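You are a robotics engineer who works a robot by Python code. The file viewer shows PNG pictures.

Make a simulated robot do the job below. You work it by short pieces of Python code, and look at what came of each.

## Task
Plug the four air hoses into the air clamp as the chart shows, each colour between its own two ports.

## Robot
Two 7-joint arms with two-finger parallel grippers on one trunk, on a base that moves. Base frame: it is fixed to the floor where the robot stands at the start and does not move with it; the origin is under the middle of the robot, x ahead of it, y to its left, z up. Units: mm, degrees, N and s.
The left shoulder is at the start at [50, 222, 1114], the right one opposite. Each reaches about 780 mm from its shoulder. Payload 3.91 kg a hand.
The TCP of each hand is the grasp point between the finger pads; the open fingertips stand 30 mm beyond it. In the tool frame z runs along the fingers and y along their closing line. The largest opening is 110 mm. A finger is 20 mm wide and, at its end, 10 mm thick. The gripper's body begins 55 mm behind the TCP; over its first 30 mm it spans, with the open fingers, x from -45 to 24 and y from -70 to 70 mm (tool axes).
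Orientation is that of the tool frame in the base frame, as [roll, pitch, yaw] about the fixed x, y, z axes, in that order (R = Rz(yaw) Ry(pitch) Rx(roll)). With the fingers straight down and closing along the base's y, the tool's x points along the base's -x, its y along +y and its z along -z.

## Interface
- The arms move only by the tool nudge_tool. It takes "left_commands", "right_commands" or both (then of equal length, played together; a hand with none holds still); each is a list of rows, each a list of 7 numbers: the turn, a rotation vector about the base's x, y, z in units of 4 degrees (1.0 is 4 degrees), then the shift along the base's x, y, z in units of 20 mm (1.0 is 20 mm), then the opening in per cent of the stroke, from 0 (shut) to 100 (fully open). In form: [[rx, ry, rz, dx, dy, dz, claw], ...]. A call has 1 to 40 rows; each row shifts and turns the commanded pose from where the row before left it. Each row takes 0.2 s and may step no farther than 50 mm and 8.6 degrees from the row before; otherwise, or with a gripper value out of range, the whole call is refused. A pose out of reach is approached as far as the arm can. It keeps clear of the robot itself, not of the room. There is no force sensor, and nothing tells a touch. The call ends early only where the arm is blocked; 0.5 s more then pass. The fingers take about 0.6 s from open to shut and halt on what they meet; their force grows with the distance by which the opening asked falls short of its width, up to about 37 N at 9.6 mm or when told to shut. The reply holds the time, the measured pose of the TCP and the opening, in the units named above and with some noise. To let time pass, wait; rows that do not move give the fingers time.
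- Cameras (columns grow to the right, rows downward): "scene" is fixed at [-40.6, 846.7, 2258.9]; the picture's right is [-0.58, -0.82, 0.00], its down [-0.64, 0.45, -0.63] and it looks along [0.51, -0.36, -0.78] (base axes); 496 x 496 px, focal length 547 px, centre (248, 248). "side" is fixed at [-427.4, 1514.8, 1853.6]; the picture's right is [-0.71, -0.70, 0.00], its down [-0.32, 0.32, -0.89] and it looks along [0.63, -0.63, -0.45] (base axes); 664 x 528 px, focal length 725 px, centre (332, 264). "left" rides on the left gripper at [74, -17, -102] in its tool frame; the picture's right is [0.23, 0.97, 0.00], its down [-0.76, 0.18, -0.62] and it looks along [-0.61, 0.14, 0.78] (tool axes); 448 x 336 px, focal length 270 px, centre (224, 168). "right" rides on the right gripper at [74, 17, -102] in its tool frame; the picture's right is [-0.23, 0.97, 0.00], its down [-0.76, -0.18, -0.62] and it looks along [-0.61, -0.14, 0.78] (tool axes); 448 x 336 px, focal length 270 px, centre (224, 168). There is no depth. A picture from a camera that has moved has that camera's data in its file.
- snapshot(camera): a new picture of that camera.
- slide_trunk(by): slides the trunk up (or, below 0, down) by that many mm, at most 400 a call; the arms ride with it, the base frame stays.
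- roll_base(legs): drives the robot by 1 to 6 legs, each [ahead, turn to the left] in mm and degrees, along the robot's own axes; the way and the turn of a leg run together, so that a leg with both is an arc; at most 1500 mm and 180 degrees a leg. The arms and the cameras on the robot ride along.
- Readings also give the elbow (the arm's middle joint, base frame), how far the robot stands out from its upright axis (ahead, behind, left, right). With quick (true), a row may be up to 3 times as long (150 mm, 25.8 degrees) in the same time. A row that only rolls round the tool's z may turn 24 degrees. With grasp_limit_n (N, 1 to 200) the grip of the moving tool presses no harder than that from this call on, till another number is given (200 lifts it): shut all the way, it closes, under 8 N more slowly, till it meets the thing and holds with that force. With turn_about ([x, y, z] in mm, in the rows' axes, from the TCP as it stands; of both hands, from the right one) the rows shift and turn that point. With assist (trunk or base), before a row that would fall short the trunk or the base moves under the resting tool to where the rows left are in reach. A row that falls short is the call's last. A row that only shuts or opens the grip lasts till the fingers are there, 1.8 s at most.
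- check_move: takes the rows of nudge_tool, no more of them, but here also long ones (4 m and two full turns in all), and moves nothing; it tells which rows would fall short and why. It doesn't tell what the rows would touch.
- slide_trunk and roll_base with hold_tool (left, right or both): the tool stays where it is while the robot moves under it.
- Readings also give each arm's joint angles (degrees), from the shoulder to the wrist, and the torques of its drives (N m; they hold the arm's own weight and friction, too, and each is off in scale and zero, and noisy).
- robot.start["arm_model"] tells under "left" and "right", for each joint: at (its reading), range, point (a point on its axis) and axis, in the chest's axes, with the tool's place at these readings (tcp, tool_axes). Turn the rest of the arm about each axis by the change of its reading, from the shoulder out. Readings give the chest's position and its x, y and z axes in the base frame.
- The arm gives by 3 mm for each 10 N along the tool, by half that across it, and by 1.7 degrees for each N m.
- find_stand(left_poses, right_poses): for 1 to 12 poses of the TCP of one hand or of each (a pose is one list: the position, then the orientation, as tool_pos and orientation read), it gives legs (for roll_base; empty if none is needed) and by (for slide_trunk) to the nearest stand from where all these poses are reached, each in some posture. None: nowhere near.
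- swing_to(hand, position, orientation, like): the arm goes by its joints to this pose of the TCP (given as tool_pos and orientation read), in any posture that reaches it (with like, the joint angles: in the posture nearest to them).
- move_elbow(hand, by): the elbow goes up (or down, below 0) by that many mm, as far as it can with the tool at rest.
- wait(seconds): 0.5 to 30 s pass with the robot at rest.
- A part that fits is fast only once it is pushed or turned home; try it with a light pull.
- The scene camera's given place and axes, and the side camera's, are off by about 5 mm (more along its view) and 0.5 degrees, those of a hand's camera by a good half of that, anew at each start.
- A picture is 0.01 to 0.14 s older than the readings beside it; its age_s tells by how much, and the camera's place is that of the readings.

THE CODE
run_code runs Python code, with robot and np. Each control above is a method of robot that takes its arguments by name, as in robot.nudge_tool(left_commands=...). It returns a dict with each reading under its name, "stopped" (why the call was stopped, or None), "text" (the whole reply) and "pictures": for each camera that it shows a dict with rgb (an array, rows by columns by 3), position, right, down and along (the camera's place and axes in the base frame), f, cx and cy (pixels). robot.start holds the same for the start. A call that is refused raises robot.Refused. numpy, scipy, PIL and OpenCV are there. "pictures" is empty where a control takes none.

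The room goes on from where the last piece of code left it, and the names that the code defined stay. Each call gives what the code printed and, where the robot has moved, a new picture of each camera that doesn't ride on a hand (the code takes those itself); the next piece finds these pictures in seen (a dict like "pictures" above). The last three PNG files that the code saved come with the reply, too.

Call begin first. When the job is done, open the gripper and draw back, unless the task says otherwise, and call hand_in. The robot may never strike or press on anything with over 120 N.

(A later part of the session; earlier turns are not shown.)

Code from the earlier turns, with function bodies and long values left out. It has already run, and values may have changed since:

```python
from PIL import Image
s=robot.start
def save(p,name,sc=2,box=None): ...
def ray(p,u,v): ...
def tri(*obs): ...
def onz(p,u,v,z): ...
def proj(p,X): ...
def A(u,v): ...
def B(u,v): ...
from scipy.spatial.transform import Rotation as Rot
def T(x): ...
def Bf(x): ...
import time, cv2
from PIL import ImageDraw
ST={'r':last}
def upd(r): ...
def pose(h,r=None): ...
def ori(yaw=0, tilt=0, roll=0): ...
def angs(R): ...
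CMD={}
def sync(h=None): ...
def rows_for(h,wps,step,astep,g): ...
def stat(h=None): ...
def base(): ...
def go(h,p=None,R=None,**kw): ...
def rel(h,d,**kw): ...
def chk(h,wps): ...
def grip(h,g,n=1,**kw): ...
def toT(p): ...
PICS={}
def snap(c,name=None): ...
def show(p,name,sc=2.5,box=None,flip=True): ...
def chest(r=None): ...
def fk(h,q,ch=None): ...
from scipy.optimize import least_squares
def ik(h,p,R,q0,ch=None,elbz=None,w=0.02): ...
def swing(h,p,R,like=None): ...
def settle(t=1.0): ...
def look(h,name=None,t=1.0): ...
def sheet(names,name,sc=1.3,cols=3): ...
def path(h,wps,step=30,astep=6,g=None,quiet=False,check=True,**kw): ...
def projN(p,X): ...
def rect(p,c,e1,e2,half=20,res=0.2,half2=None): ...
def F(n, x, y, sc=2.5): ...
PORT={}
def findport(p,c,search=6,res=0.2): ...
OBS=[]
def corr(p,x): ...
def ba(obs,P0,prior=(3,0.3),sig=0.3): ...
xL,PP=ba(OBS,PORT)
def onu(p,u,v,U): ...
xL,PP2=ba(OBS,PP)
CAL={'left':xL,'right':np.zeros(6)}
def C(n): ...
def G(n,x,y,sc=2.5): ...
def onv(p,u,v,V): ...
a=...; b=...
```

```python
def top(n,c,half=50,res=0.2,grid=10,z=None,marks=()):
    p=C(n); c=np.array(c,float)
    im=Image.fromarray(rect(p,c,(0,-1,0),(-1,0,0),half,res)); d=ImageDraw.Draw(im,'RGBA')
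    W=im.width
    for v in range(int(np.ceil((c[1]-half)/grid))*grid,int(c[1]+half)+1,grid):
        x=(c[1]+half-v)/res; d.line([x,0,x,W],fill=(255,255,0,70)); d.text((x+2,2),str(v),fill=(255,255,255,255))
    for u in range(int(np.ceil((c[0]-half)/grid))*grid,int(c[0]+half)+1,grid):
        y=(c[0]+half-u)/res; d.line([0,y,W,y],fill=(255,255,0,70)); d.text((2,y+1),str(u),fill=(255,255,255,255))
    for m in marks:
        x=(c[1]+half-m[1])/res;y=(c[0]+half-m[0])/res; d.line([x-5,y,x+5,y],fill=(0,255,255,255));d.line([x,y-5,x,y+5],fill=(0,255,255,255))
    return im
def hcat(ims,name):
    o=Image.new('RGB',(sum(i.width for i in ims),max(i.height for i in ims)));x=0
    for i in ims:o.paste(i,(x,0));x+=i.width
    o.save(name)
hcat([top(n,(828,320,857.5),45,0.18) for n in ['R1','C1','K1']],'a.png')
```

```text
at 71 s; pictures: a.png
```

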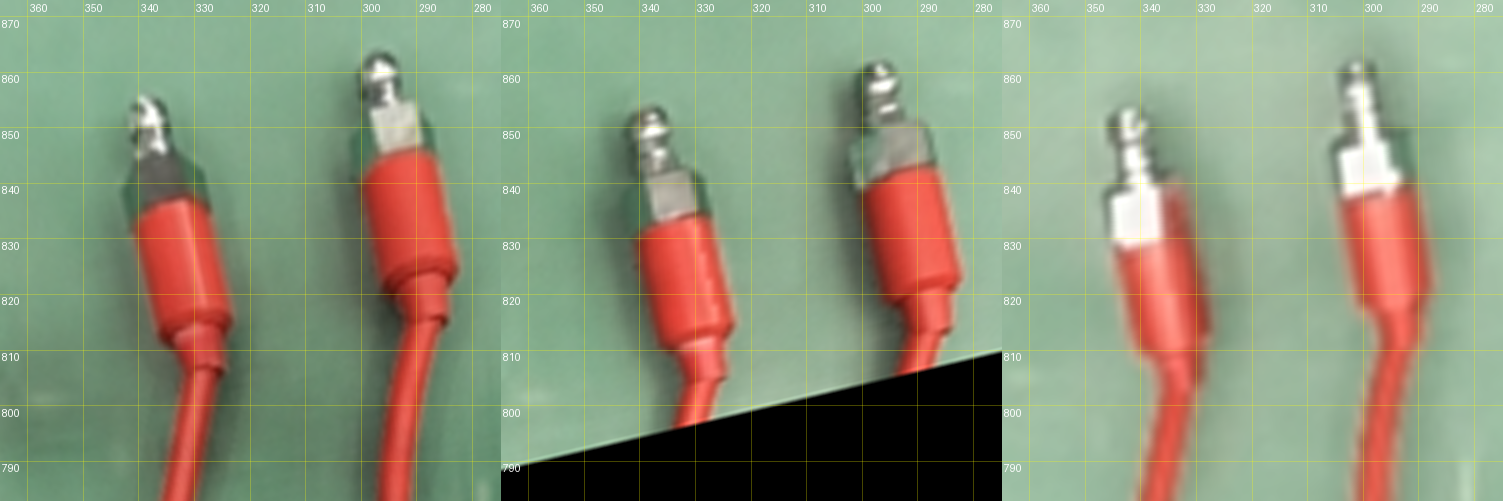

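```python
MOUNT={}
for h in ['left','right']:
    p=toT(s['pictures'][h]); tp,R=pose(h,s); 
    print(h,R.T@(p['position']-tp),[np.round(R.T@p[k],3).tolist() for k in ['right','down','along']])
p=PICS['R1'];tp,R=p['tool'];print(R.T@(p['position']-tp),[np.round(R.T@p[k],4).tolist() for k in ['right','down','along']])
MOUNT['left']=dict(position=np.mean([PICS[n]['tool'][1].T@(PICS[n]['position']-PICS[n]['tool'][0]) for n in ['R1','C0','C1','C2','C3','C4','C5','V1','V2']],0),**{k:R.T@p[k] for k in ['right','down','along']},f=p['f'],cx=224,cy=168,cam='left')
print(MOUNT['left'])
for x in [np.zeros(6),CAL['left']]:
    m=corr(MOUNT['left'],x)
    print([ (np.array([448,336])-projN(m,X))*2.5 for X in [(10,55,30),(-10,55,30),(10,-55,30),(-10,-55,30)]])
    for a,b,y in [(330,498,55),(361,438,55),(824,604,-55),(823,530,-55)]: print(onv(m,448-a/2.5,336-b/2.5,y))
def redc(p,X,rad=16):
    im=p['rgb'].astype(float); m=(im[...,0]-im[...,1]>50).astype(np.uint8)
    return m
show(PICS['R1'],'a.png',8,(448-400/2.5,336-540/2.5,448-200/2.5,336-360/2.5))
show(PICS['R1'],'b.png',8,(448-980/2.5,336-640/2.5,448-780/2.5,336-460/2.5))
```

```text
left [  74.8  -17.3 -102.9] [[0.227, 0.974, 0.001], [-0.759, 0.177, -0.626], [-0.61, 0.141, 0.78]]
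right [  75.3   17.  -100.5] [[-0.227, 0.974, 0.003], [-0.761, -0.175, -0.625], [-0.608, -0.144, 0.781]]
[  72.5  -16.2 -103.7] [[0.2269, 0.9739, 0.001], [-0.7595, 0.1776, -0.6258], [-0.6097, 0.1412, 0.78]]
{'position': array([  73. ,  -16.3, -102.7]), 'right': array([0.2, 1. , 0. ]), 'down': array([-0.8,  0.2, -0.6]), 'along': array([-0.6,  0.1,  0.8]), 'f': 269.8, 'cx': 224, 'cy': 168, 'cam': 'left'}
[array([314.7, 520.1]), array([351.6, 450.2]), array([816.4, 628.1]), array([815.9, 542.1])]
[ 3.  55.  31.5]
[-14.9  55.   31.3]
[  7.  -55.   24.8]
[-10.1 -55.   24.9]
[array([330.2, 515.4]), array([364.8, 448.4]), array([812.5, 619.1]), array([812.5, 537.1])]
[ 7.7 55.  26. ]
[-10.1  55.   25.7]
[ 10.1 -55.   22. ]
[ -7.4 -55.   22.2]
at 71 s; pictures: a.png, b.png
```

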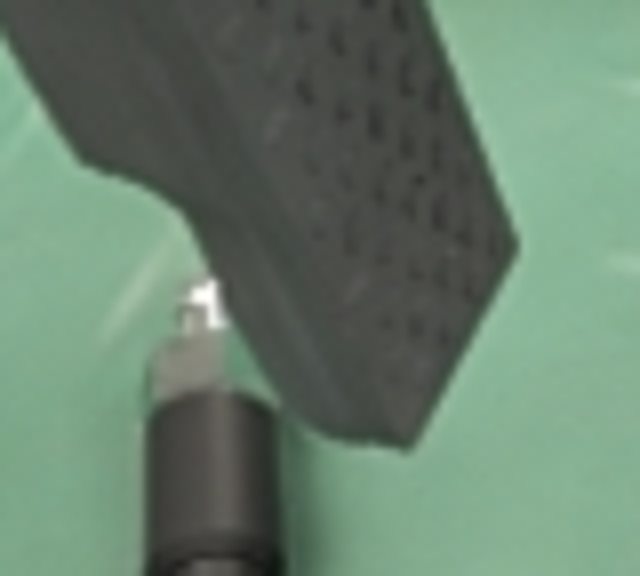

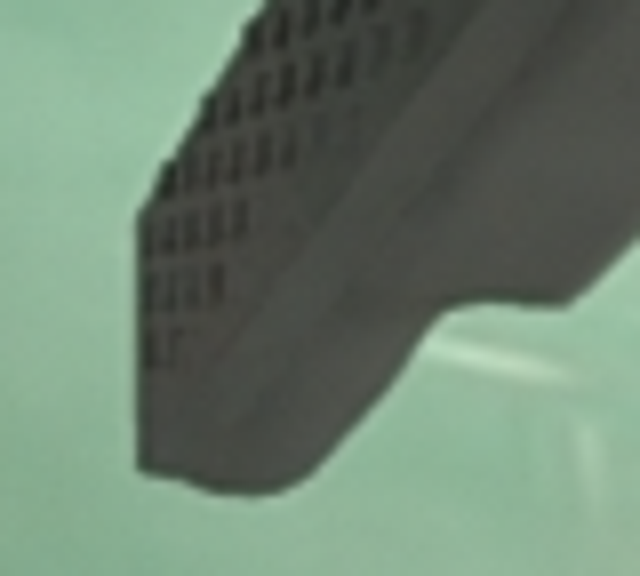

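```python
go('left',(850,400,930),ori(0,0))
for g in [55,27,0]:
    grip('left',g); look('left','G%d'%g,0.5); PICS['G%d'%g]['gap']=ST['r']['left_finger_gap']; print(ST['r']['left_finger_gap'])
def crop(n,box,sc=6,grid=10):
    # box in flipped native pixels
    p=PICS[n] if isinstance(n,str) else n
    im=Image.fromarray(p['rgb']).rotate(180).crop(box); im=im.resize((im.width*sc,im.height*sc),Image.BICUBIC); d=ImageDraw.Draw(im,'RGBA')
    if grid:
        for x in range(-(-box[0]//grid)*grid,box[2],grid): d.line([(x-box[0])*sc,0,(x-box[0])*sc,im.height],fill=(255,255,0,50)); d.text(((x-box[0])*sc+2,1),str(x))
        for y in range(-(-box[1]//grid)*grid,box[3],grid): d.line([0,(y-box[1])*sc,im.width,(y-box[1])*sc],fill=(255,255,0,50)); d.text((1,(y-box[1])*sc+1),str(y))
    return im
crop('G55',(150,160,310,250),8).save('a.png');crop('G27',(150,160,310,250),8).save('b.png');crop('G0',(150,110,310,250),6).save('c.png')
```

```text
left p [848.1 398.  929.8] ytr [-0.1 -0.3  0. ] gap 110.1 elb [ 582.7  475.5 1193.2] q [77.0, 63.0, -92.3, 82.1, -93.9, 75.8, -160.2]
gap 60.4
60.4
gap 29.4
29.4
gap 0.0
0.0
at 76 s; pictures: scene, side, a.png, b.png, c.png
```

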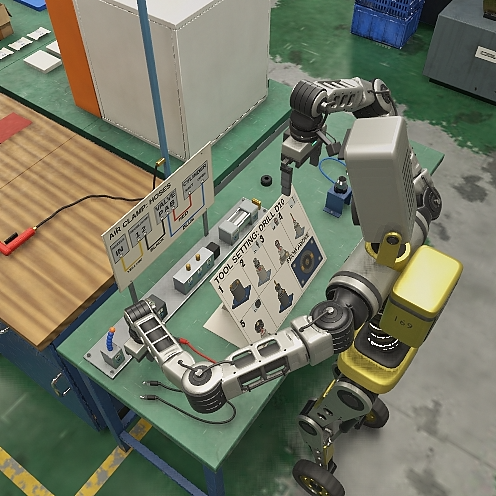

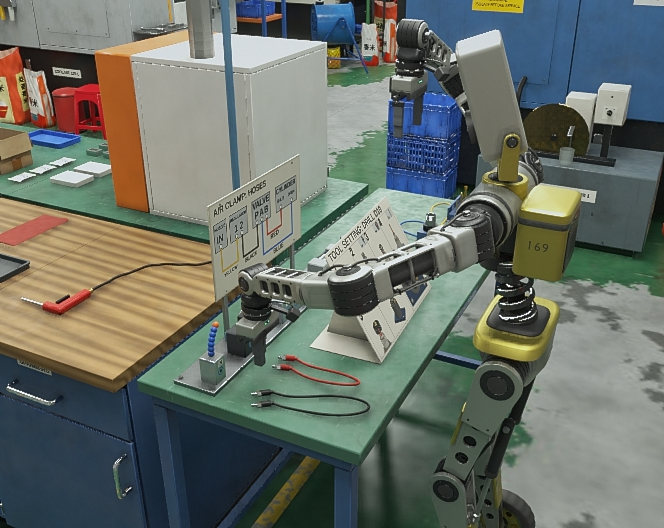

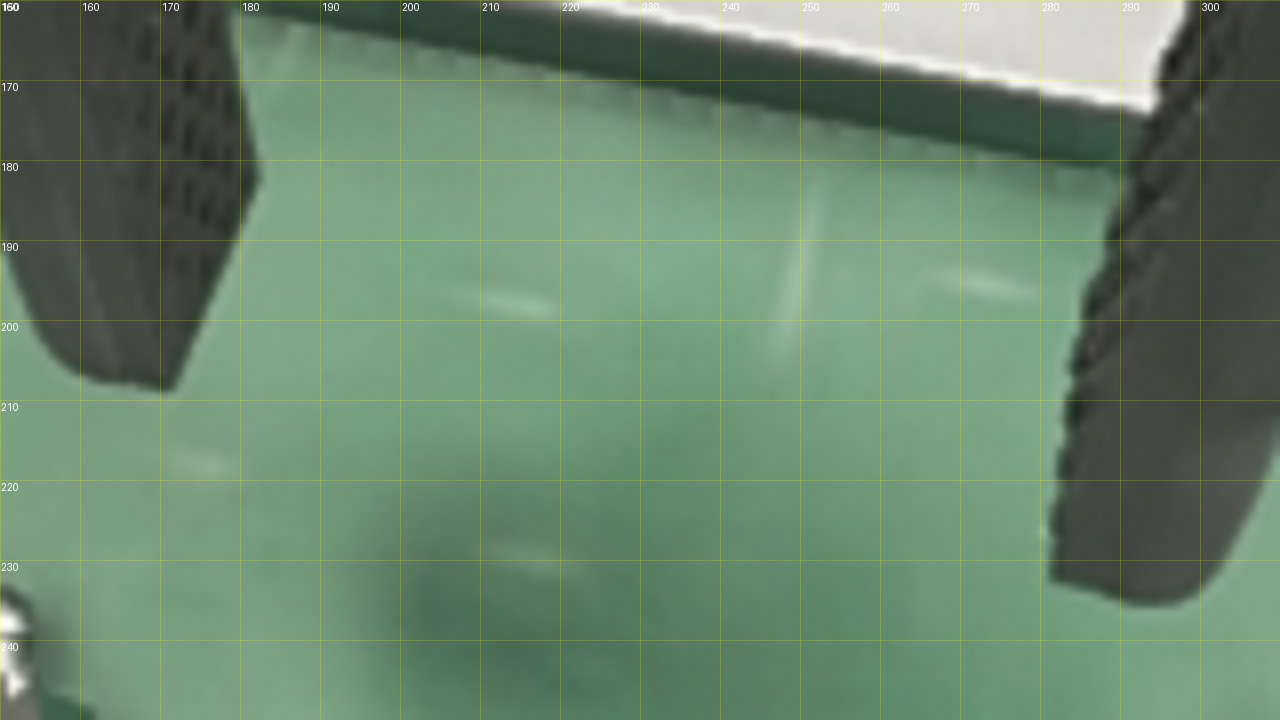

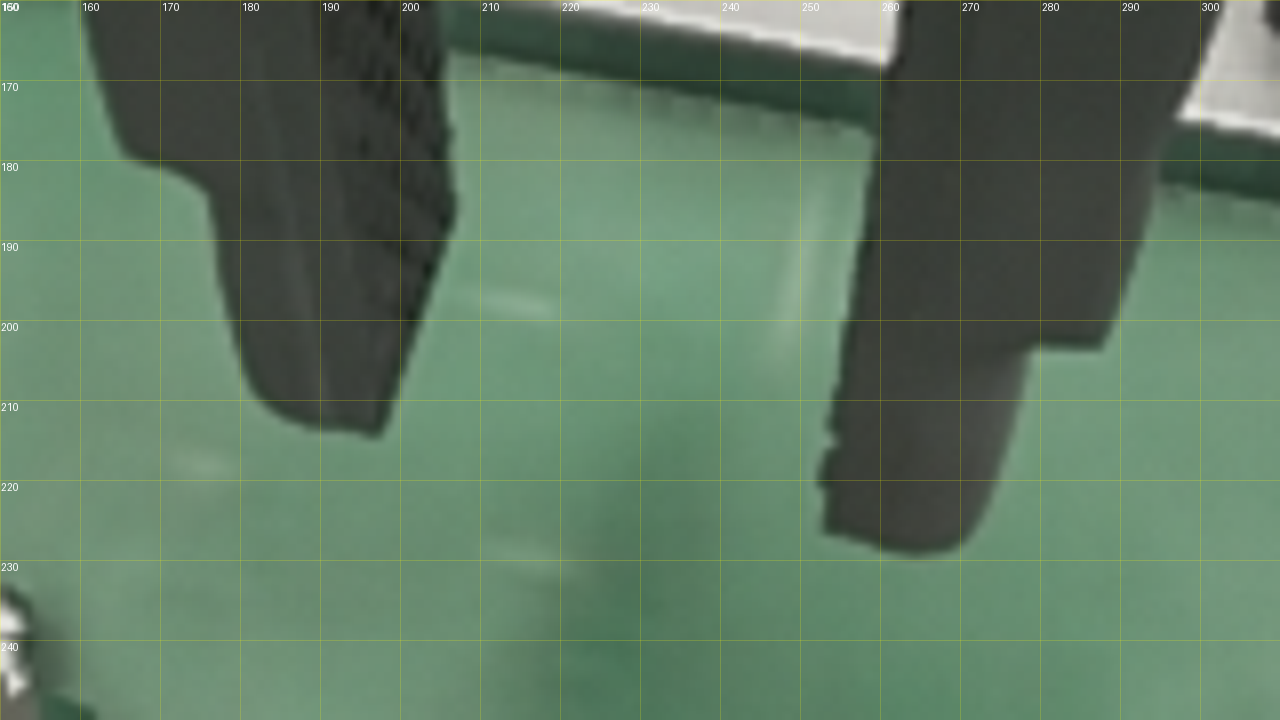

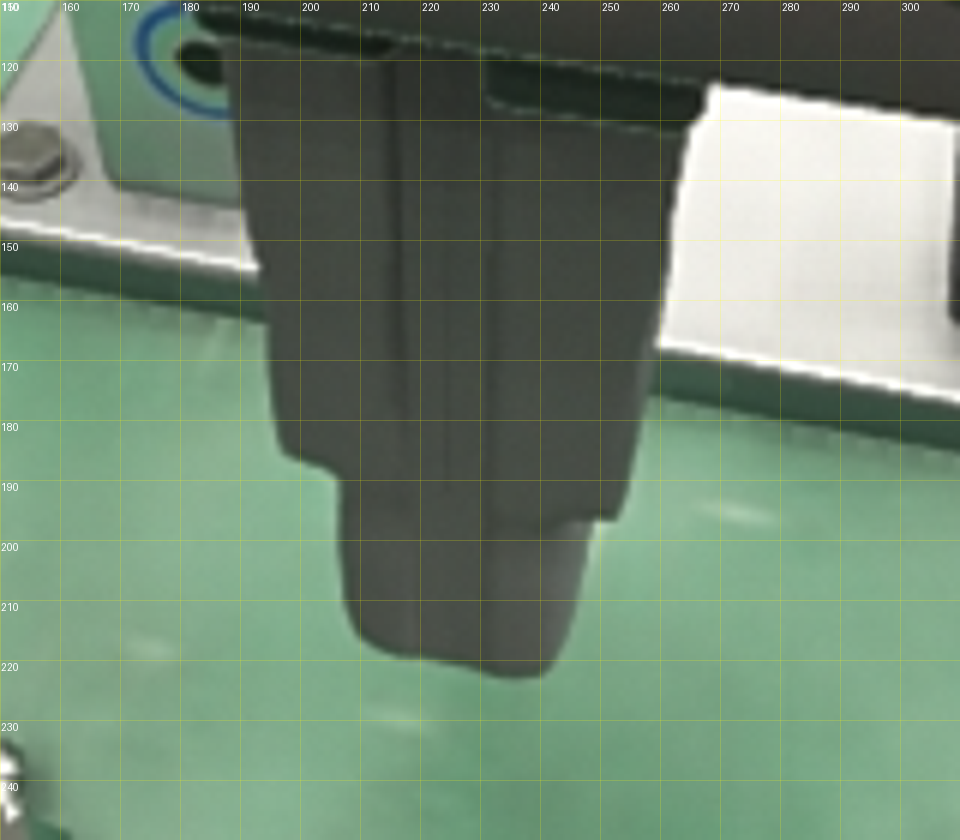

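```python
FO={'left':[(110.1,1,1,131.6,200.3),(110.1,1,-1,144.9,174.4),(110.1,-1,1,329.1,242.5),(110.1,-1,-1,329.1,210.5),(60.4,1,1,171.8,209.0),(60.4,1,-1,182.6,182.0),(60.4,-1,1,281.2,232.6),(29.4,1,1,197.8,214.7),(29.4,1,-1,207.2,187),(29.4,-1,1,252.7,226.6)]}
MOUNT['left']['position']=np.array([73.7,-16.9,-102.3])
def sleeve(n,X,col='red'):
    p=C(n); im=rect(p,X,(0,-1,0),(-1,0,0),22,0.2).astype(float)
    m=(im[...,0]-im[...,1]>35).astype(np.uint8)
    m=cv2.morphologyEx(m,cv2.MORPH_OPEN,cv2.getStructuringElement(cv2.MORPH_ELLIPSE,(51,51)))
    nl,lab,st,ce=cv2.connectedComponentsWithStats(m)
    if nl<2: return None
    i=1+np.argmax(st[1:,4]); c=np.array(X)+np.array([22-ce[i][1]*.2,22-ce[i][0]*.2,0])
    return c,st[i,4]*.04,projN(p,c)
PP2['ra']=np.array([830,293,857.]);PP2['rb']=np.array([822,334,857.])
OB2=[]
for n in ['C1','C2','C3','C5','K1','V1','R1']:
    for k in ['ra','rb']:
        o=sleeve(n,PP2[k]); print(n,k,o[:2] if o else None)
        if o and n not in('C3',): OB2.append((n,k,o[2]))
def ba2(h,obs,P0,zprior=10,fitf=False,sig=0.35):
    ks=sorted(set(o[1] for o in obs))
    def cc(p,x):
        q=corr(p,x); q['f']=q['f']*(1+x[9]*0.01); return q
    def f(x):
        e=list(x[:3]/3)+list(x[3:6]/0.3)+[x[6]/1,(x[7]-9)/2,(x[8]-30)/zprior,x[9]/(3 if fitf else 0.001)]
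        m=cc(MOUNT[h],x)
        for g,sy,sx,a,b in FO[h]: e+=list((projN(m,np.array([sx*x[7],sy*(g/2+x[6]),x[8]]))-[448-a,336-b])/0.5)
        for n,k,uv in obs:
            i=ks.index(k); e+=list((projN(cc(PICS[n],x),x[10+3*i:13+3*i])-uv)/(sig if k in PORT else 0.7))
        return np.array(e)
    o=least_squares(f,np.r_[np.zeros(6),0,9,30,0,np.concatenate([P0[k] for k in ks])],loss='soft_l1')
    Cv=np.sqrt(np.diag(np.linalg.inv(o.jac.T@o.jac)))
    print('cam',np.round(o.x[:10],2).tolist(),'sd',np.round(Cv[:10],2).tolist(),'cost',o.cost)
    out={k:o.x[10+3*i:13+3*i] for i,k in enumerate(ks)}
    print({k:np.round(v,1).tolist() for k,v in out.items()})
    return o.x[:10],out
x,o=ba2('left',OBS+OB2,PP2);x,o=ba2('left',OBS+OB2,PP2,fitf=True);x,o=ba2('left',OBS+OB2,PP2,zprior=0.3)
```

```text
C1 ra (array([829.5, 290.5, 857. ]), np.float64(389.76))
C1 rb (array([821.2, 331.5, 857. ]), np.float64(369.56))
C2 ra (array([828.9, 288.9, 857. ]), np.float64(412.64))
C2 rb (array([820.8, 330.1, 857. ]), np.float64(378.84000000000003))
C3 ra (array([830. , 291.3, 857. ]), np.float64(376.6))
C3 rb (array([822.8, 332.1, 857. ]), np.float64(340.2))
C5 ra (array([829.4, 291.3, 857. ]), np.float64(363.8))
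C5 rb (array([820.9, 331.4, 857. ]), np.float64(375.0))
K1 ra (array([826.2, 295.6, 857. ]), np.float64(352.16))
K1 rb (array([817.7, 335.6, 857. ]), np.float64(341.0))
V1 ra (array([828.2, 294.4, 857. ]), np.float64(418.36))
V1 rb (array([819.8, 334.1, 857. ]), np.float64(441.28000000000003))
R1 ra (array([831.9, 291.1, 857. ]), np.float64(401.32))
R1 rb (array([823.4, 331.9, 857. ]), np.float64(395.16))
cam [2.33, -2.04, -4.93, -0.22, 0.11, -0.12, 0.69, 9.72, 28.5, 0.0] sd [0.3, 0.93, 0.67, 0.11, 0.09, 0.06, 0.19, 0.12, 1.28, 0.0] cost 36.97405253480739
{'1': [921.3, 322.0, 892.1], '2': [921.4, 276.9, 891.6], 'A': [919.4, 97.6, 892.6], 'B': [919.0, 52.7, 893.2], 'IN': [923.1, 452.4, 891.3], 'P': [920.0, 142.5, 892.2], 'ra': [827.8, 292.6, 860.5], 'rb': [819.8, 332.5, 859.7]}
cam [2.16, -1.36, -7.21, -0.1, 0.17, -0.11, 0.81, 9.75, 28.04, 0.96] sd [0.29, 1.0, 1.53, 0.14, 0.09, 0.06, 0.2, 0.12, 1.28, 0.58] cost 35.64308381963689
{'1': [921.7, 322.1, 891.9], '2': [921.5, 276.9, 891.8], 'A': [919.7, 97.9, 892.1], 'B': [919.3, 53.0, 892.7], 'IN': [923.1, 452.6, 891.5], 'P': [920.4, 142.9, 891.4], 'ra': [827.8, 292.7, 860.7], 'rb': [819.8, 332.6, 859.8]}
cam [2.32, -3.03, -4.43, -0.29, 0.12, -0.13, 0.82, 9.76, 29.92, 0.0] sd [0.29, 0.35, 0.52, 0.1, 0.09, 0.06, 0.15, 0.12, 0.31, 0.0] cost 37.645452368528304
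{'1': [921.1, 322.0, 891.4], '2': [921.2, 276.9, 891.0], 'A': [919.3, 97.6, 891.9], 'B': [918.9, 52.8, 892.4], 'IN': [922.9, 452.3, 890.6], 'P': [919.9, 142.6, 891.4], 'ra': [827.7, 292.6, 859.5], 'rb': [819.6, 332.5, 858.7]}
at 76 s; pictures: none, as the robot has not moved
```

```python
CAL['left']=x[:6]; PORT.update({k:o[k] for k in ['IN','1','2','P','A','B']})
print(tri(G('K1',663,760),G('L6',699,702),G('V1',241,714),G('R1',696,478)),tri(G('K1',737,763),G('L6',551,692),G('V1',161,712),G('R1',576,474)))
def tcp_cam(p):
    m=MOUNT[p['cam']]
    Mw=np.stack([p['right'],p['down'],p['along']],1);Mt=np.stack([m['right'],m['down'],m['along']],1)
    R=Mw@np.linalg.inv(Mt); return p['position']-R@m['position'],R
go('left',(850,400,890),ori(0,0),step=10);settle(.7)
z0=None
for z in range(885,875,-1):
    go('left',(850,400,z),ori(0,0),quiet=True,check=False); p=snap('left'); t=tcp_cam(p)[0]
    print(z,pose('left')[0],t,ST['r']['left_joint torques'][:4])
    if z0 is None: z0=t[2]-z
    if t[2]-z-z0>1.3: break
go('left',(850,400,920),ori(0,0))
```

```text
(array([861.5, 299.6, 856.2]), [0.0, 0.8, 0.6, 1.1]) (array([853.3, 340.9, 856.2]), [0.5, 0.5, 0.3, 0.3])
left p [848.6 400.2 888.8] ytr [-0.2  0.   0.3] gap 0.0 elb [ 587.7  467.5 1182. ] q [72.4, 60.5, -93.2, 78.3, -95.2, 70.2, -160.9]
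885 [850.2 401.2 885. ] [849.8 400.9 884. ] [10.7, 3.56, 5.01, 0.9]
884 [849.9 401.3 884.9] [849.6 401.  883.9] [11.05, 3.48, 4.97, 1.02]
883 [849.3 400.6 882.9] [849.5 402.4 882.8] [10.7, 2.68, 4.93, 0.59]
882 [848.7 401.4 881.1] [848.  402.  882.5] [10.91, 2.5, 5.0, 0.57]
left p [847.3 402.7 919.3] ytr [-0.2  0.1  0.3] gap 0.0 elb [ 580.6  473.1 1193.1] q [75.9, 62.6, -93.2, 81.1, -94.3, 73.5, -160.6]
at 80 s; pictures: scene, side
```

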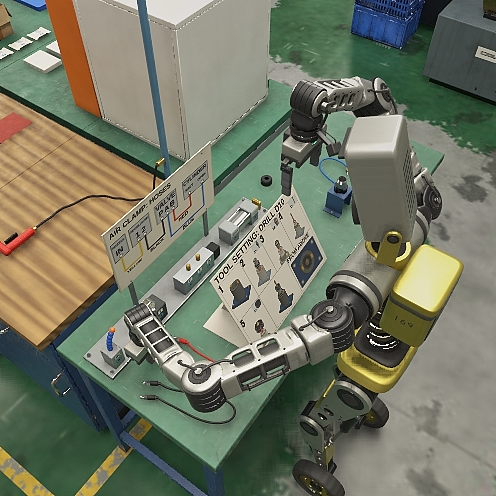

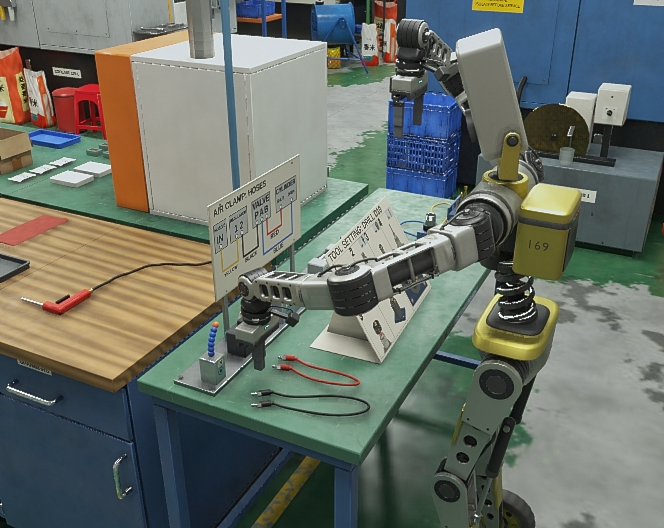

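```python
grip('left',100)
go('left',(860,385,940),ori(0,10));settle(1)
def vis(p,keys):
    q=C(p); out=[]
    for k in keys:
        X,sc,uv=findport(q,PORT[k]); out.append(np.round((X-PORT[k])[1:],1).tolist()+[round(sc,2)])
    return out
for d in [(0,0,0),(0,0,0),(0,1,0),(0,1,0),(0,1,0),(0,-1,0),(0,-1,0),(0,-1,0),(0,0,1),(0,0,1),(0,0,-1),(0,0,-1),(2,0,0),(2,0,0),(-2,0,0),(-2,0,0)]:
    rel('left',d,quiet=True,check=False);settle(.5); p=snap('left'); t=tcp_cam(p)[0]; c=CMD['left'][0]
    print(d,'tool',pose('left')[0]-c,'cam',t-c,'fk',fk('left',ST['r']['left_joint angles'])[0]-c,'chest',chest()[0],vis(p,['IN','1']))
```

```text
gap 109.5
left p [858.  386.7 939.3] ytr [ 0.  10.   0.1] gap 109.5 elb [ 561.2  485.4 1197.5] q [76.4, 66.9, -91.8, 90.6, -100.1, 66.8, -153.8]
(0, 0, 0) tool [-2.3  1.6 -1.1] cam [-3.3  2.4 -0.6] fk [-3.6  1.2 -1.3] chest [ 378.7   -1.7 1231. ] [[1.3, -1.2, 0.98], [-0.1, -1.1, 0.98]]
(0, 0, 0) tool [-2.2  1.7 -1.1] cam [-3.3  2.5 -0.6] fk [-3.6  1.2 -1.3] chest [ 378.7   -1.7 1231. ] [[1.4, -1.2, 0.98], [-0.1, -1.1, 0.99]]
(0, 1, 0) tool [-2.1  3.  -0.8] cam [-2.3  2.3 -0.7] fk [-3.2  1.9 -1.5] chest [ 378.8   -1.6 1231. ] [[0.3, -0.5, 0.99], [-0.5, -0.3, 0.98]]
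(0, 1, 0) tool [-2.4  1.   0.6] cam [-1.6  1.6  0. ] fk [-3.   1.1 -0.1] chest [ 378.7   -1.7 1231. ] [[-0.0, -0.3, 0.99], [-0.1, -0.1, 0.99]]
(0, 1, 0) tool [-1.3  2.3 -0.7] cam [-2.4  2.8 -0.8] fk [-2.8  1.6 -0.9] chest [ 378.8   -1.6 1231. ] [[1.4, -1.0, 0.98], [0.4, -1.0, 0.99]]
(0, -1, 0) tool [0.3 1.8 1. ] cam [-0.7  2.   0.2] fk [-1.9  1.7  0.3] chest [ 378.7   -1.7 1231. ] [[-0.1, 0.2, 0.99], [-0.1, 0.1, 0.99]]
(0, -1, 0) tool [-1.3  1.1  1. ] cam [-1.1  3.   0.4] fk [-2.2  0.4  0.3] chest [ 378.8   -1.8 1231. ] [[1.2, 0.4, 0.99], [1.2, 0.3, 0.98]]
(0, -1, 0) tool [-2.6  1.4  0.6] cam [-1.2  3.1  0.8] fk [-4.   2.2 -0.8] chest [ 378.7   -1.7 1231. ] [[0.6, 1.1, 0.99], [1.0, 1.1, 0.99]]
(0, 0, 1) tool [-2.5  1.5 -0.3] cam [-1.2  3.1 -0.2] fk [-4.   2.2 -1.8] chest [ 378.7   -1.7 1231. ] [[0.5, 1.1, 0.99], [0.9, 1.1, 0.99]]
(0, 0, 1) tool [-2.5  1.5 -1.3] cam [-1.2  3.1 -1.2] fk [-4.   2.2 -2.8] chest [ 378.7   -1.7 1231. ] [[0.6, 1.1, 0.99], [0.9, 1.1, 0.99]]
(0, 0, -1) tool [-0.8  1.6  0.4] cam [-1.6  2.7  0.1] fk [-1.6  1.4 -0.8] chest [ 378.8   -1.8 1231. ] [[1.4, -0.2, 0.99], [0.3, -0.2, 0.99]]
(0, 0, -1) tool [-2.   1.1 -0.5] cam [0.3 2.1 0.4] fk [-0.9  0.8 -0.7] chest [ 378.8   -1.8 1231. ] [[1.0, 1.5, 0.99], [0.9, 1.4, 0.99]]
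(2, 0, 0) tool [-0.3  0.4  0. ] cam [-0.3  0.9  0. ] fk [-2.2  0.3 -0.3] chest [ 378.8   -1.8 1231. ] [[0.3, -0.1, 0.98], [0.2, -0.2, 0.99]]
(2, 0, 0) tool [-0.7  0.4  0.2] cam [-0.8  1.1 -0.5] fk [-1.9  1.  -0.3] chest [ 378.8   -1.8 1231. ] [[0.7, -1.5, 0.98], [-0.2, -1.4, 0.98]]
(-2, 0, 0) tool [-2.  -0.2  0.9] cam [-0.6  1.5  0.4] fk [-3.2  0.3 -0.3] chest [ 378.7   -1.7 1231. ] [[0.4, 0.5, 0.99], [0.7, 0.5, 0.99]]
(-2, 0, 0) tool [-1.   1.2 -0.3] cam [-2.8  1.3 -0.1] fk [-3.   0.1 -1.1] chest [ 378.7   -1.7 1231. ] [[1.5, -0.4, 0.98], [0.3, -0.6, 0.99]]
at 98 s; pictures: scene, side
```

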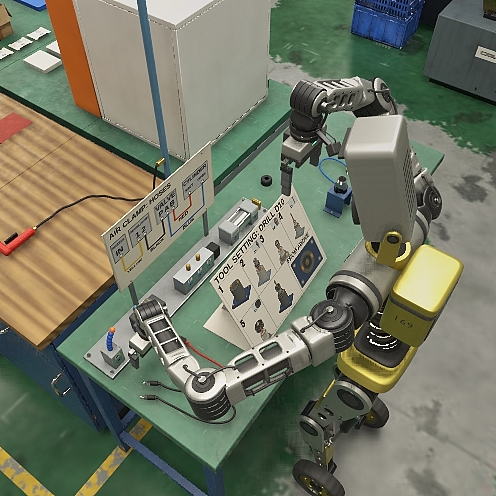

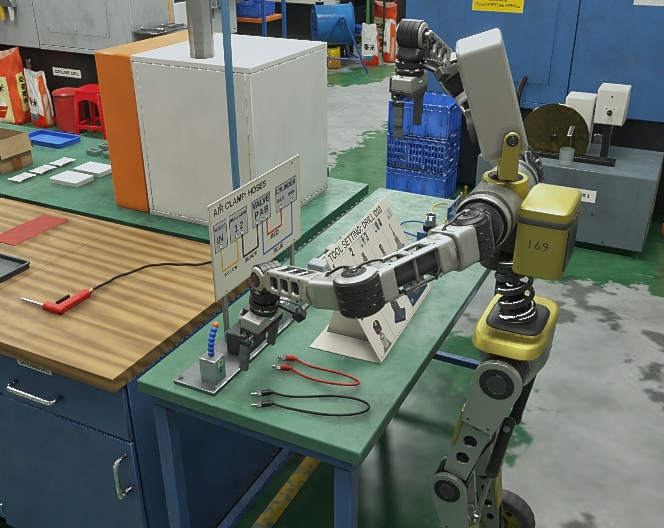

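```python
print('gauge',tri(G('L2',349,622),G('V1',254,503),G('V2',59,432)),'sil',tri(G('L2',657,693),G('V1',621,570),G('V2',378,492)),'nozzle',tri(G('L2',127,516),G('L3',592,446),G('L1',257,646)))
print('valve top corners',tri(G('V1',507,606),G('V2',287,527),G('L2',560,729)),tri(G('V1',531,532),G('L2',578,661)))
# let the right camera look at the left hand from the side
go('left',(800,330,1150),ori(0,0))
q,e,P=ik('right',np.array([790,130,1330.]),ori(90,20),ST['r']['right_joint angles'],None,1400);print(q,e,P[3]);stat('right')
```

```text
gauge (array([933.1, 292.9, 956.7]), [2.3, 1.5, 0.9]) sil (array([943.1, 120.8, 945. ]), [0.5, 0.1, 0.6]) nozzle (array([945.7, 424.8, 996.2]), [0.9, 0.5, 1.4])
valve top corners (array([923.2, 169.3, 922.4]), [1.1, 0.2, 1.1]) (array([956.8, 166.6, 936.3]), [0.4, 0.4])
left p [ 798.9  328.6 1147.8] ytr [0.  0.1 0.3] gap 109.5 elb [ 569.1  485.5 1253.8] q [96.5, 66.3, -79.0, 103.2, -83.7, 106.0, -141.8]
[ 100.8   -7.8  -49.    79.3  -89.8  108.5 -169. ] 56.11566139592609 [ 714.3 -170.  1304.7]
right p [ 658.8    3.7 1401.3] ytr [-0.4 -0.1  0.1] gap 109.7 elb [ 627.5 -249.8 1456.3] q [137.0, 8.5, -75.5, 77.9, -44.2, 114.9, -93.6]
at 100 s; pictures: scene, side
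```

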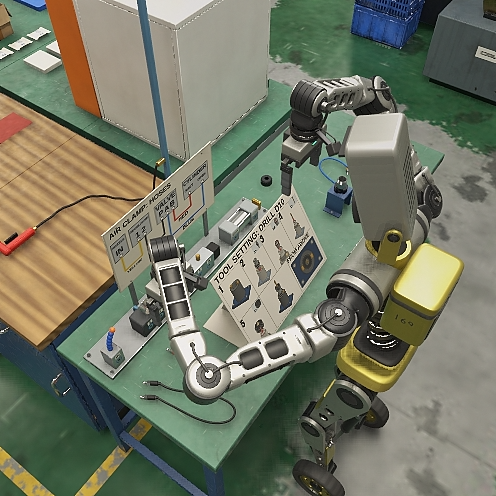

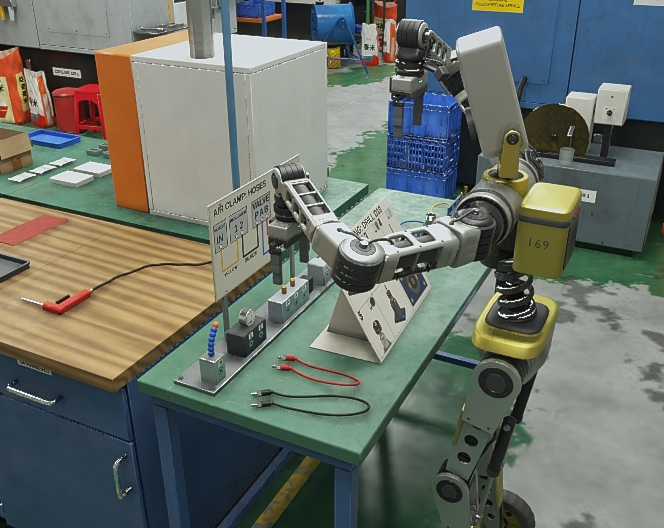

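```python
sync()
go('left',(880,330,1130),ori(-15,0))
go('right',(720,70,1330),ori(55,12))
p=look('right','H1');show(p,'a.png')
```

```text
left p [ 878.8  331.1 1131.1] ytr [-15.2  -0.   -0.3] gap 109.5 elb [ 620.8  449.4 1253.8] q [94.2, 53.8, -80.0, 81.8, -89.2, 103.5, -166.6]
right p [ 720.6   67.1 1332.3] ytr [55.3 12.3  0. ] gap 109.7 elb [ 661.5 -235.8 1423.1] q [128.0, 5.8, -79.3, 82.4, -59.1, 96.1, -150.8]
at 105 s; pictures: scene, side, a.png
```

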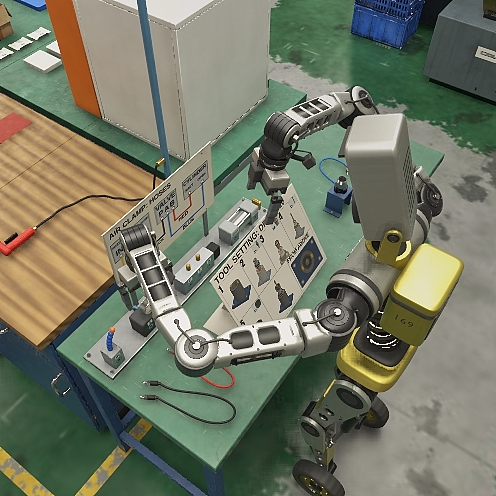

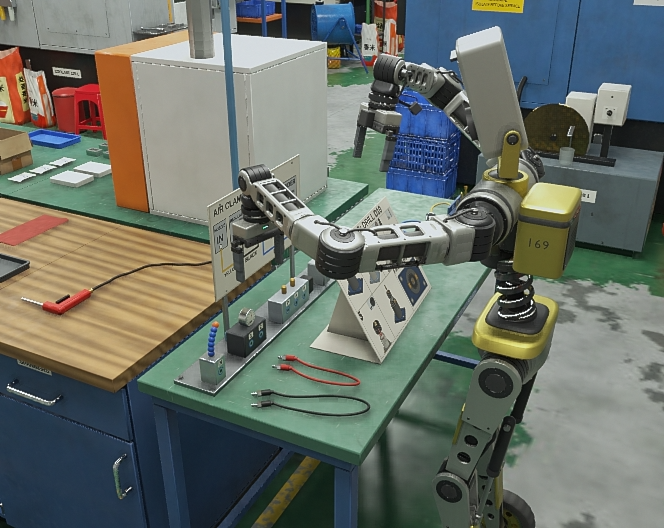

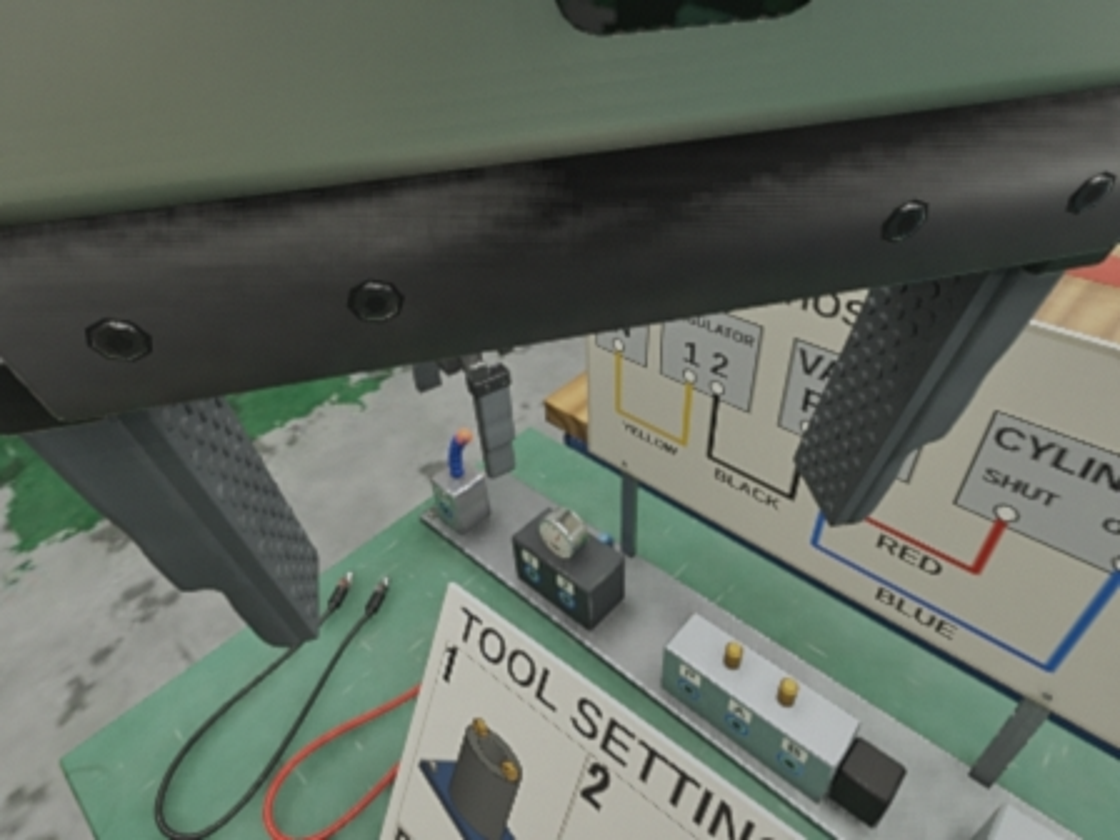

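```python
go('left',(860,340,1030),ori(-15,0))
go('right',(770,90,1280),ori(65,25))
p=look('right','H2')
tp,R=pose('left')
im=Image.fromarray(p['rgb']).rotate(180).resize((448*3,336*3),Image.BICUBIC);d=ImageDraw.Draw(im)
def pl(d,p,Xs,sc,col):
    uv=(np.array([448,336])-projN(p,np.array(Xs)))*sc; d.line([tuple(a) for a in uv],fill=col)
for xx in [74,90,110]:
    pl(d,p,[tp+R@np.array([xx,-17,z]) for z in(-70,-150)],3,(255,255,0))
for zz in [-80,-102,-130]:
    pl(d,p,[tp+R@np.array([x_,-17,zz]) for x_ in(60,120)],3,(0,255,255))
im.save('a.png')
```

```text
left p [ 860.7  338.9 1030.7] ytr [-15.2   0.1  -0.2] gap 109.5 elb [ 596.9  467.2 1215.8] q [82.9, 59.4, -82.7, 88.9, -93.5, 90.9, -165.6]
right p [ 772.9   91.7 1281.6] ytr [65.1 25.1  0.2] gap 109.7 elb [ 689.2 -256.1 1379.2] q [118.1, 9.7, -81.1, 87.9, -69.8, 79.6, -161.8]
at 108 s; pictures: scene, side, a.png
```

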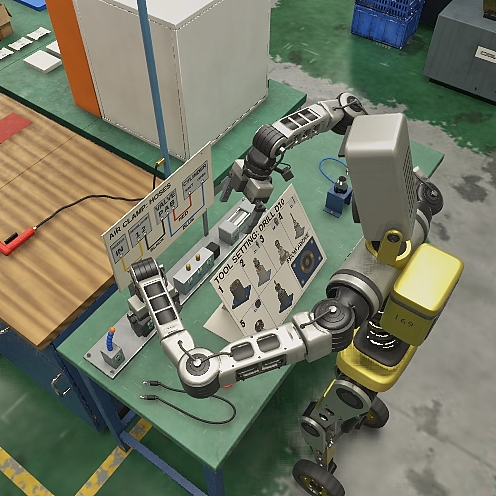

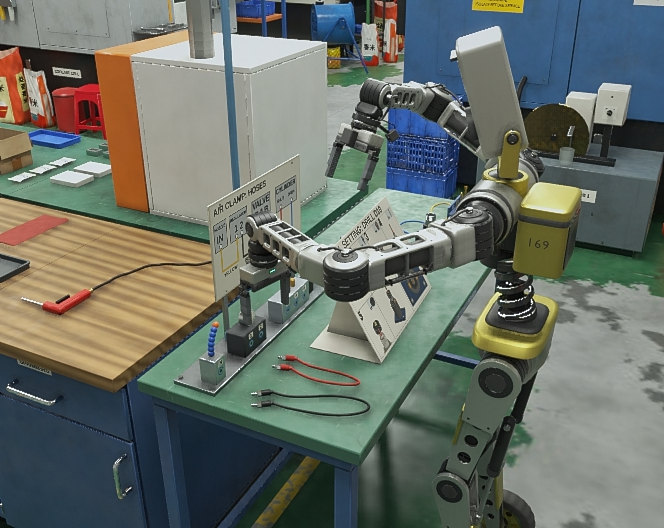

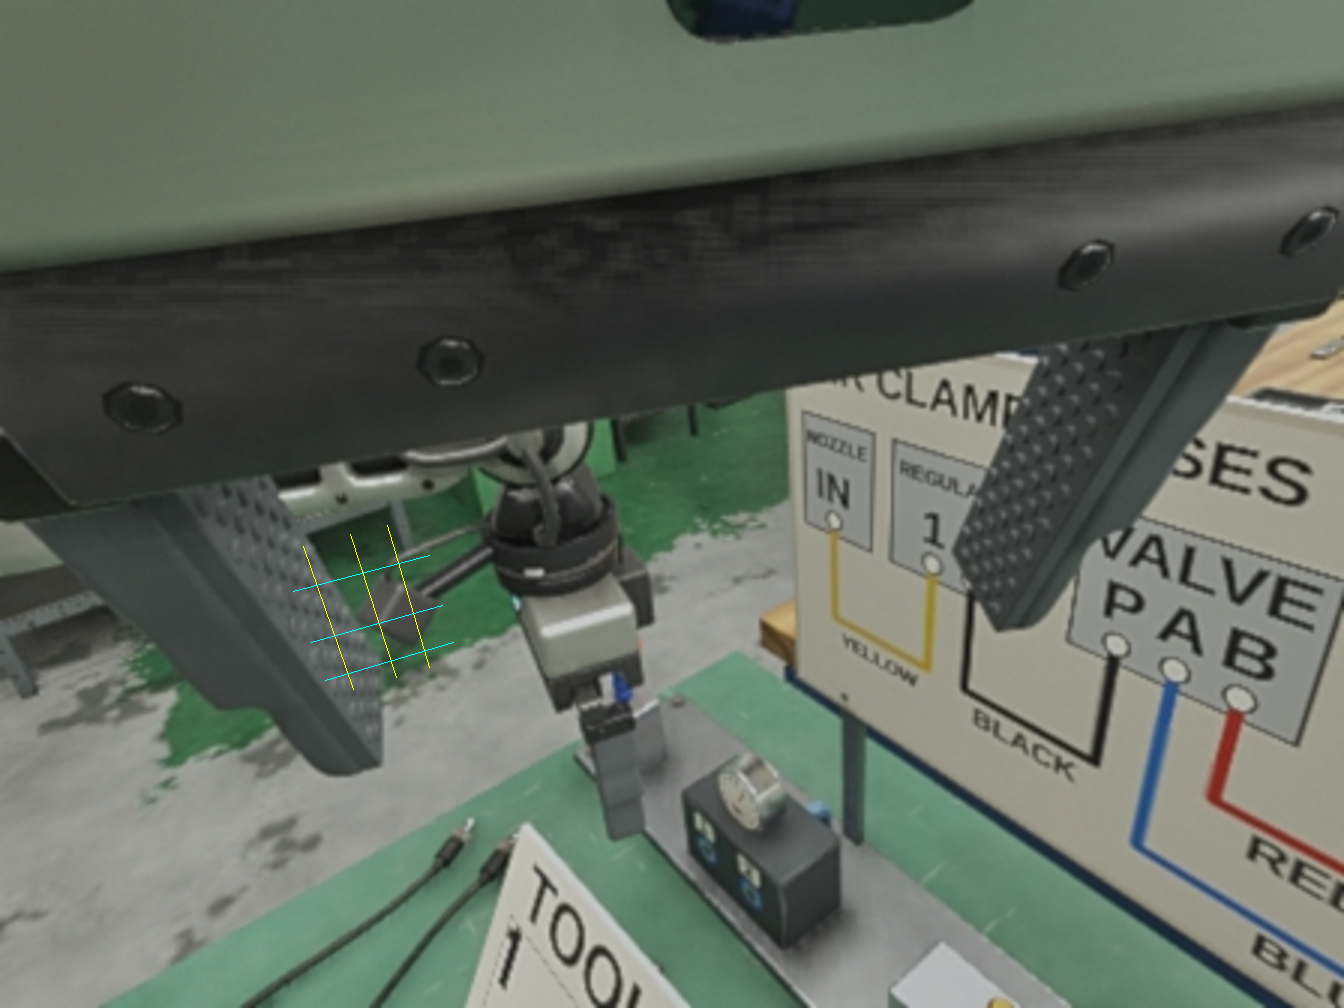

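```python
CT1=np.array([775,215,1114.]);CT2=np.array([792,-206,1114.])
def segd(a,b,c,d):
    t=np.linspace(0,1,40)[:,None];X=a+(b-a)*t;Y=c+(d-c)*t
    return np.min(np.linalg.norm(X[:,None]-Y[None],axis=2))
def clear(h,q=None,ch=None):
    q=ST['r'][h+'_joint angles'] if q is None else q
    a,b,P=fk(h,q,ch)
    return round(segd(P[3],P[5],CT1,CT2)),round(segd(P[1],P[3],CT1,CT2)),round(segd(P[5],a,CT1,CT2))
for hd in [0,-15,-25,-35]:
    ch=(np.array([379,-2,1231.]),Rot.from_euler('z',hd,degrees=True).as_matrix())
    for nm,pp,o in [('pick',(829,293,882),(10,-5)),('SHUT',(880,-89,915),(0,-5)),('B',(880,52,915),(0,-5)),('P',(880,142,915),(0,-5)),('OPEN',(880,-200,915),(0,-5))]:
        q,e,P=ik('left',np.array(pp,float),ori(*o),[100,30,-110,80,-70,60,-130],ch,1320);print(hd,nm,q,round(e,1),P[3],clear('left',q,ch))
```

```text
0 pick [ 102.8   40.  -144.    87.   -68.7   49.6 -137.7] 0.1 [ 662.3  402.5 1267.5] (107, 263, 115)
0 SHUT [  86.   -20.  -126.3   32.6  -57.5   72.  -133. ] 1.0 [ 701.7  103.3 1200.2] (41, 116, 109)
0 B [ 102.2   -0.9 -144.    66.1  -43.7   53.9 -137.7] 0.1 [ 723.1  204.  1278.1] (76, 172, 115)
0 P [ 104.    13.  -144.    74.4  -50.9   52.4 -141.7] 0.1 [ 716.8  275.9 1286.3] (79, 192, 119)
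0 OPEN [  74.7  -20.   -90.6   38.6  -98.9   77.2 -120.8] 55.0 [ 692.1   99.6 1158.7] (17, 98, 63)
-15 pick [ 107.2   69.6 -144.   100.3  -85.7   54.9 -129.9] 0.1 [ 666.4  435.6 1249.5] (111, 255, 115)
-15 SHUT [ 101.5   -1.8 -144.    63.7  -41.8   53.9 -124.3] 0.1 [ 763.7  103.  1274.2] (82, 161, 110)
-15 B [ 106.8   22.6 -144.    86.1  -58.5   49.1 -123.6] 0.0 [ 774.3  229.5 1296.4] (94, 178, 115)
-15 P [ 108.3   38.8 -144.    92.3  -67.9   51.5 -128.3] 0.0 [ 755.   311.1 1290.6] (90, 195, 119)
-15 OPEN [  80.7  -20.  -117.    19.3  -66.1   76.7 -127.5] 2.6 [ 713.5   15.7 1177.8] (32, 94, 103)
-25 pick [ -40.6  117.7  -15.2  106.5  -69.9   32.8 -135.2] 0.0 [ 722.7  376.4 1319.9] (107, 231, 115)
-25 SHUT [ 105.1   13.5 -144.    78.   -50.8   49.3 -115.1] 0.1 [ 802.2  109.7 1291.3] (95, 169, 110)
-25 B [ 109.1   40.4 -144.    96.9  -70.7   50.3 -114.6] 0.0 [ 801.4  249.2 1292.4] (100, 170, 115)
-25 P [ 111.2   58.6 -144.   101.7  -79.8   55.7 -121.8] 0.1 [ 767.8  335.4 1275.6] (91, 184, 119)
-25 OPEN [  96.4   -5.9 -144.    49.   -38.    59.8 -120.5] 0.2 [ 767.5   15.2 1247.5] (74, 135, 105)
-35 pick [  -2.   110.6  -55.9  110.3  -76.7   33.3 -135.1] 0.0 [ 722.2  376.1 1319.7] (107, 219, 115)
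-35 SHUT [ 107.6   30.2 -144.    90.   -62.5   48.2 -105.5] 0.0 [ 836.9  119.  1295.3] (103, 164, 110)
-35 B [ 111.7   60.4 -144.   106.   -82.6   55.2 -108.4] 0.1 [ 817.1  271.4 1274.1] (102, 153, 115)
-35 P [ 115.9   81.3 -144.   109.3  -91.2   64.5 -119.6] 0.1 [ 762.5  357.7 1241.1] (83, 167, 119)
-35 OPEN [ 101.8    9.7 -144.    66.7  -44.9   52.8 -111.9] 0.1 [ 809.1   15.4 1275.6] (91, 155, 105)
at 108 s; pictures: none, as the robot has not moved
```

```python
go('right',(760,-150,1300),ori(55,15))
path('left',[((820,360,1180),ori(0,0)),((720,420,1200),ori(10,0))])
r=upd(robot.roll_base(legs=[[0,-22]]));settle(1.5);base();sync();stat()
def est(h):
    p=snap(h); t,R=tcp_cam(p) if h in MOUNT else pose(h)
    a,Ra=pose(h)
    return (a+t)/2,Rot.from_matrix(np.array([R,Ra])).mean().as_matrix(),p
def goc(h,p,R=None,n=1,t=0.8,**kw):
    R=CMD[h][1] if R is None else R; p=np.array(p,float)
    go(h,p,R,quiet=True,**kw)
    for i in range(n):
        settle(t); a,Ra,_=est(h)
        if np.linalg.norm(a-p)<1.0 and np.degrees(Rot.from_matrix(Ra@R.T).magnitude())<0.5: break
        CMD[h]=(a,Ra); go(h,p,R,quiet=True,check=False)
    settle(0.5); stat(h)
path('left',[((829,330,1180),ori(10.5,-5)),((829,320,1000),ori(10.5,-5))],g=28)
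goc('left',(831,293.5,915),ori(10.5,-5))
p=snap('left','R2');show(p,'a.png');top('R2',(830,300,856.5),45,0.15,marks=[(829,293.5)]).save('b.png')
```

```text
right p [ 758.9 -148.  1298.7] ytr [54.9 15.3  0. ] gap 109.7 elb [ 616.5 -420.3 1354.9] q [121.5, 45.2, -80.1, 104.1, -61.4, 99.1, -168.3]
left p [ 717.9  423.1 1202.5] ytr [ 9.8 -0.  -0.3] gap 109.5 elb [ 476.1  516.3 1263.5] q [117.2, 84.4, -89.2, 106.5, -78.6, 115.5, -145.1]
base [382.5   1. ] -21.7 chest [ 379.3   -1.2 1241.5] [-483.0, 0.0] [444.0, 293.0, 574.0, 486.0] t 115.8
left p [ 851.7  266.3 1203.1] ytr [-11.9   0.2  -0.3] gap 109.5 elb [ 660.8  442.7 1264.7] q [117.0, 84.2, -89.0, 106.3, -78.6, 115.6, -145.2]
right p [ 678.5 -279.  1299.8] ytr [33.2 15.2  0.1] gap 109.7 elb [ 445.4 -480.3 1359.4] q [121.1, 45.6, -80.3, 105.0, -61.7, 98.6, -168.1]
Traceback (most recent call last):
  File "code30", line 17, in <module>
    path('left',[((829,330,1180),ori(10.5,-5)),((829,320,1000),ori(10.5,-5))],g=28)
    ~~~~^^^^^^^^^^^^^^^^^^^^^^^^^^^^^^^^^^^^^^^^^^^^^^^^^^^^^^^^^^^^^^^^^^^^^^^^^^^
  File "code13", line 8, in path
    if 'every row is in reach' not in c['text']: raise RuntimeError(c['text'])
                                                 ^^^^^^^^^^^^^^^^^^^^^^^^^^^^^
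RuntimeError: left hand would fall short: row 2, 3, 4 (row 2: joint 1, 6 at its end (1 is at the shoulder); short by 6.0 mm and 2.0 degrees; another posture of the arm reaches the last pose; with assist the robot looks for a place from which the rows are in reach)
at 116 s; pictures: scene, side
```

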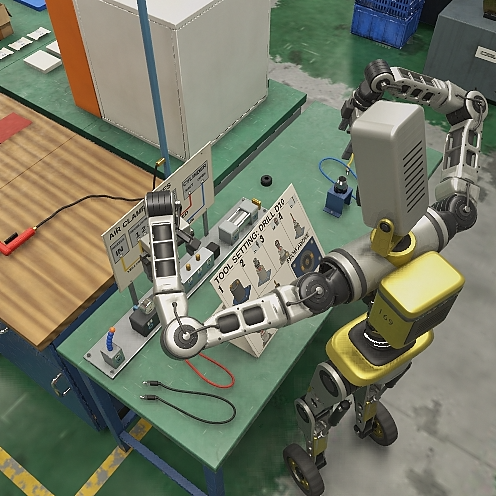

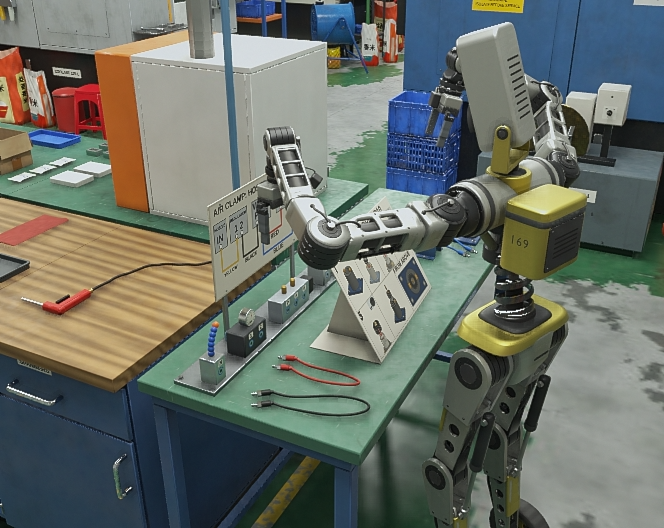

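```python
Sx=toT(seen['scene']);Dx=toT(seen['side'])
print('hip',tri((Sx,328,382),(Dx,476,372)),'knee',tri((Sx,306,424),(Dx,435,474)),'tabcorner',tri((Sx,40+527/3,90+1140/3),(Dx,120+240,130+325)))
path('left',[((860,300,1080),ori(0,0)),((840,300,1000),ori(10.5,-5))],g=28)
goc('left',(831,293.5,915),ori(10.5,-5))
p=snap('left','R2');show(p,'a.png');top('R2',(830,300,856.5),45,0.15,marks=[(829,293.5)]).save('b.png')
```

```text
hip (array([418.3, 157.3, 862.4]), [19.9, 19.9]) knee (array([470.4, 172.5, 533. ]), [1.2, 1.2]) tabcorner (array([540.5, 519.3, 845.4]), [6.3, 6.3])
left p [ 840.3  303.1 1003.1] ytr [10.5 -5.3  0.2] gap 30.5 elb [ 617.7  461.  1235.3] q [94.1, 94.1, -103.2, 109.5, -89.5, 85.3, -132.3]
left p [830.1 293.1 913.8] ytr [10.4 -5.  -0.2] gap 30.5 elb [ 637.1  454.5 1225.9] q [83.9, 89.9, -109.6, 107.4, -93.8, 68.5, -130.0]
at 121 s; pictures: scene, side, a.png, b.png
```

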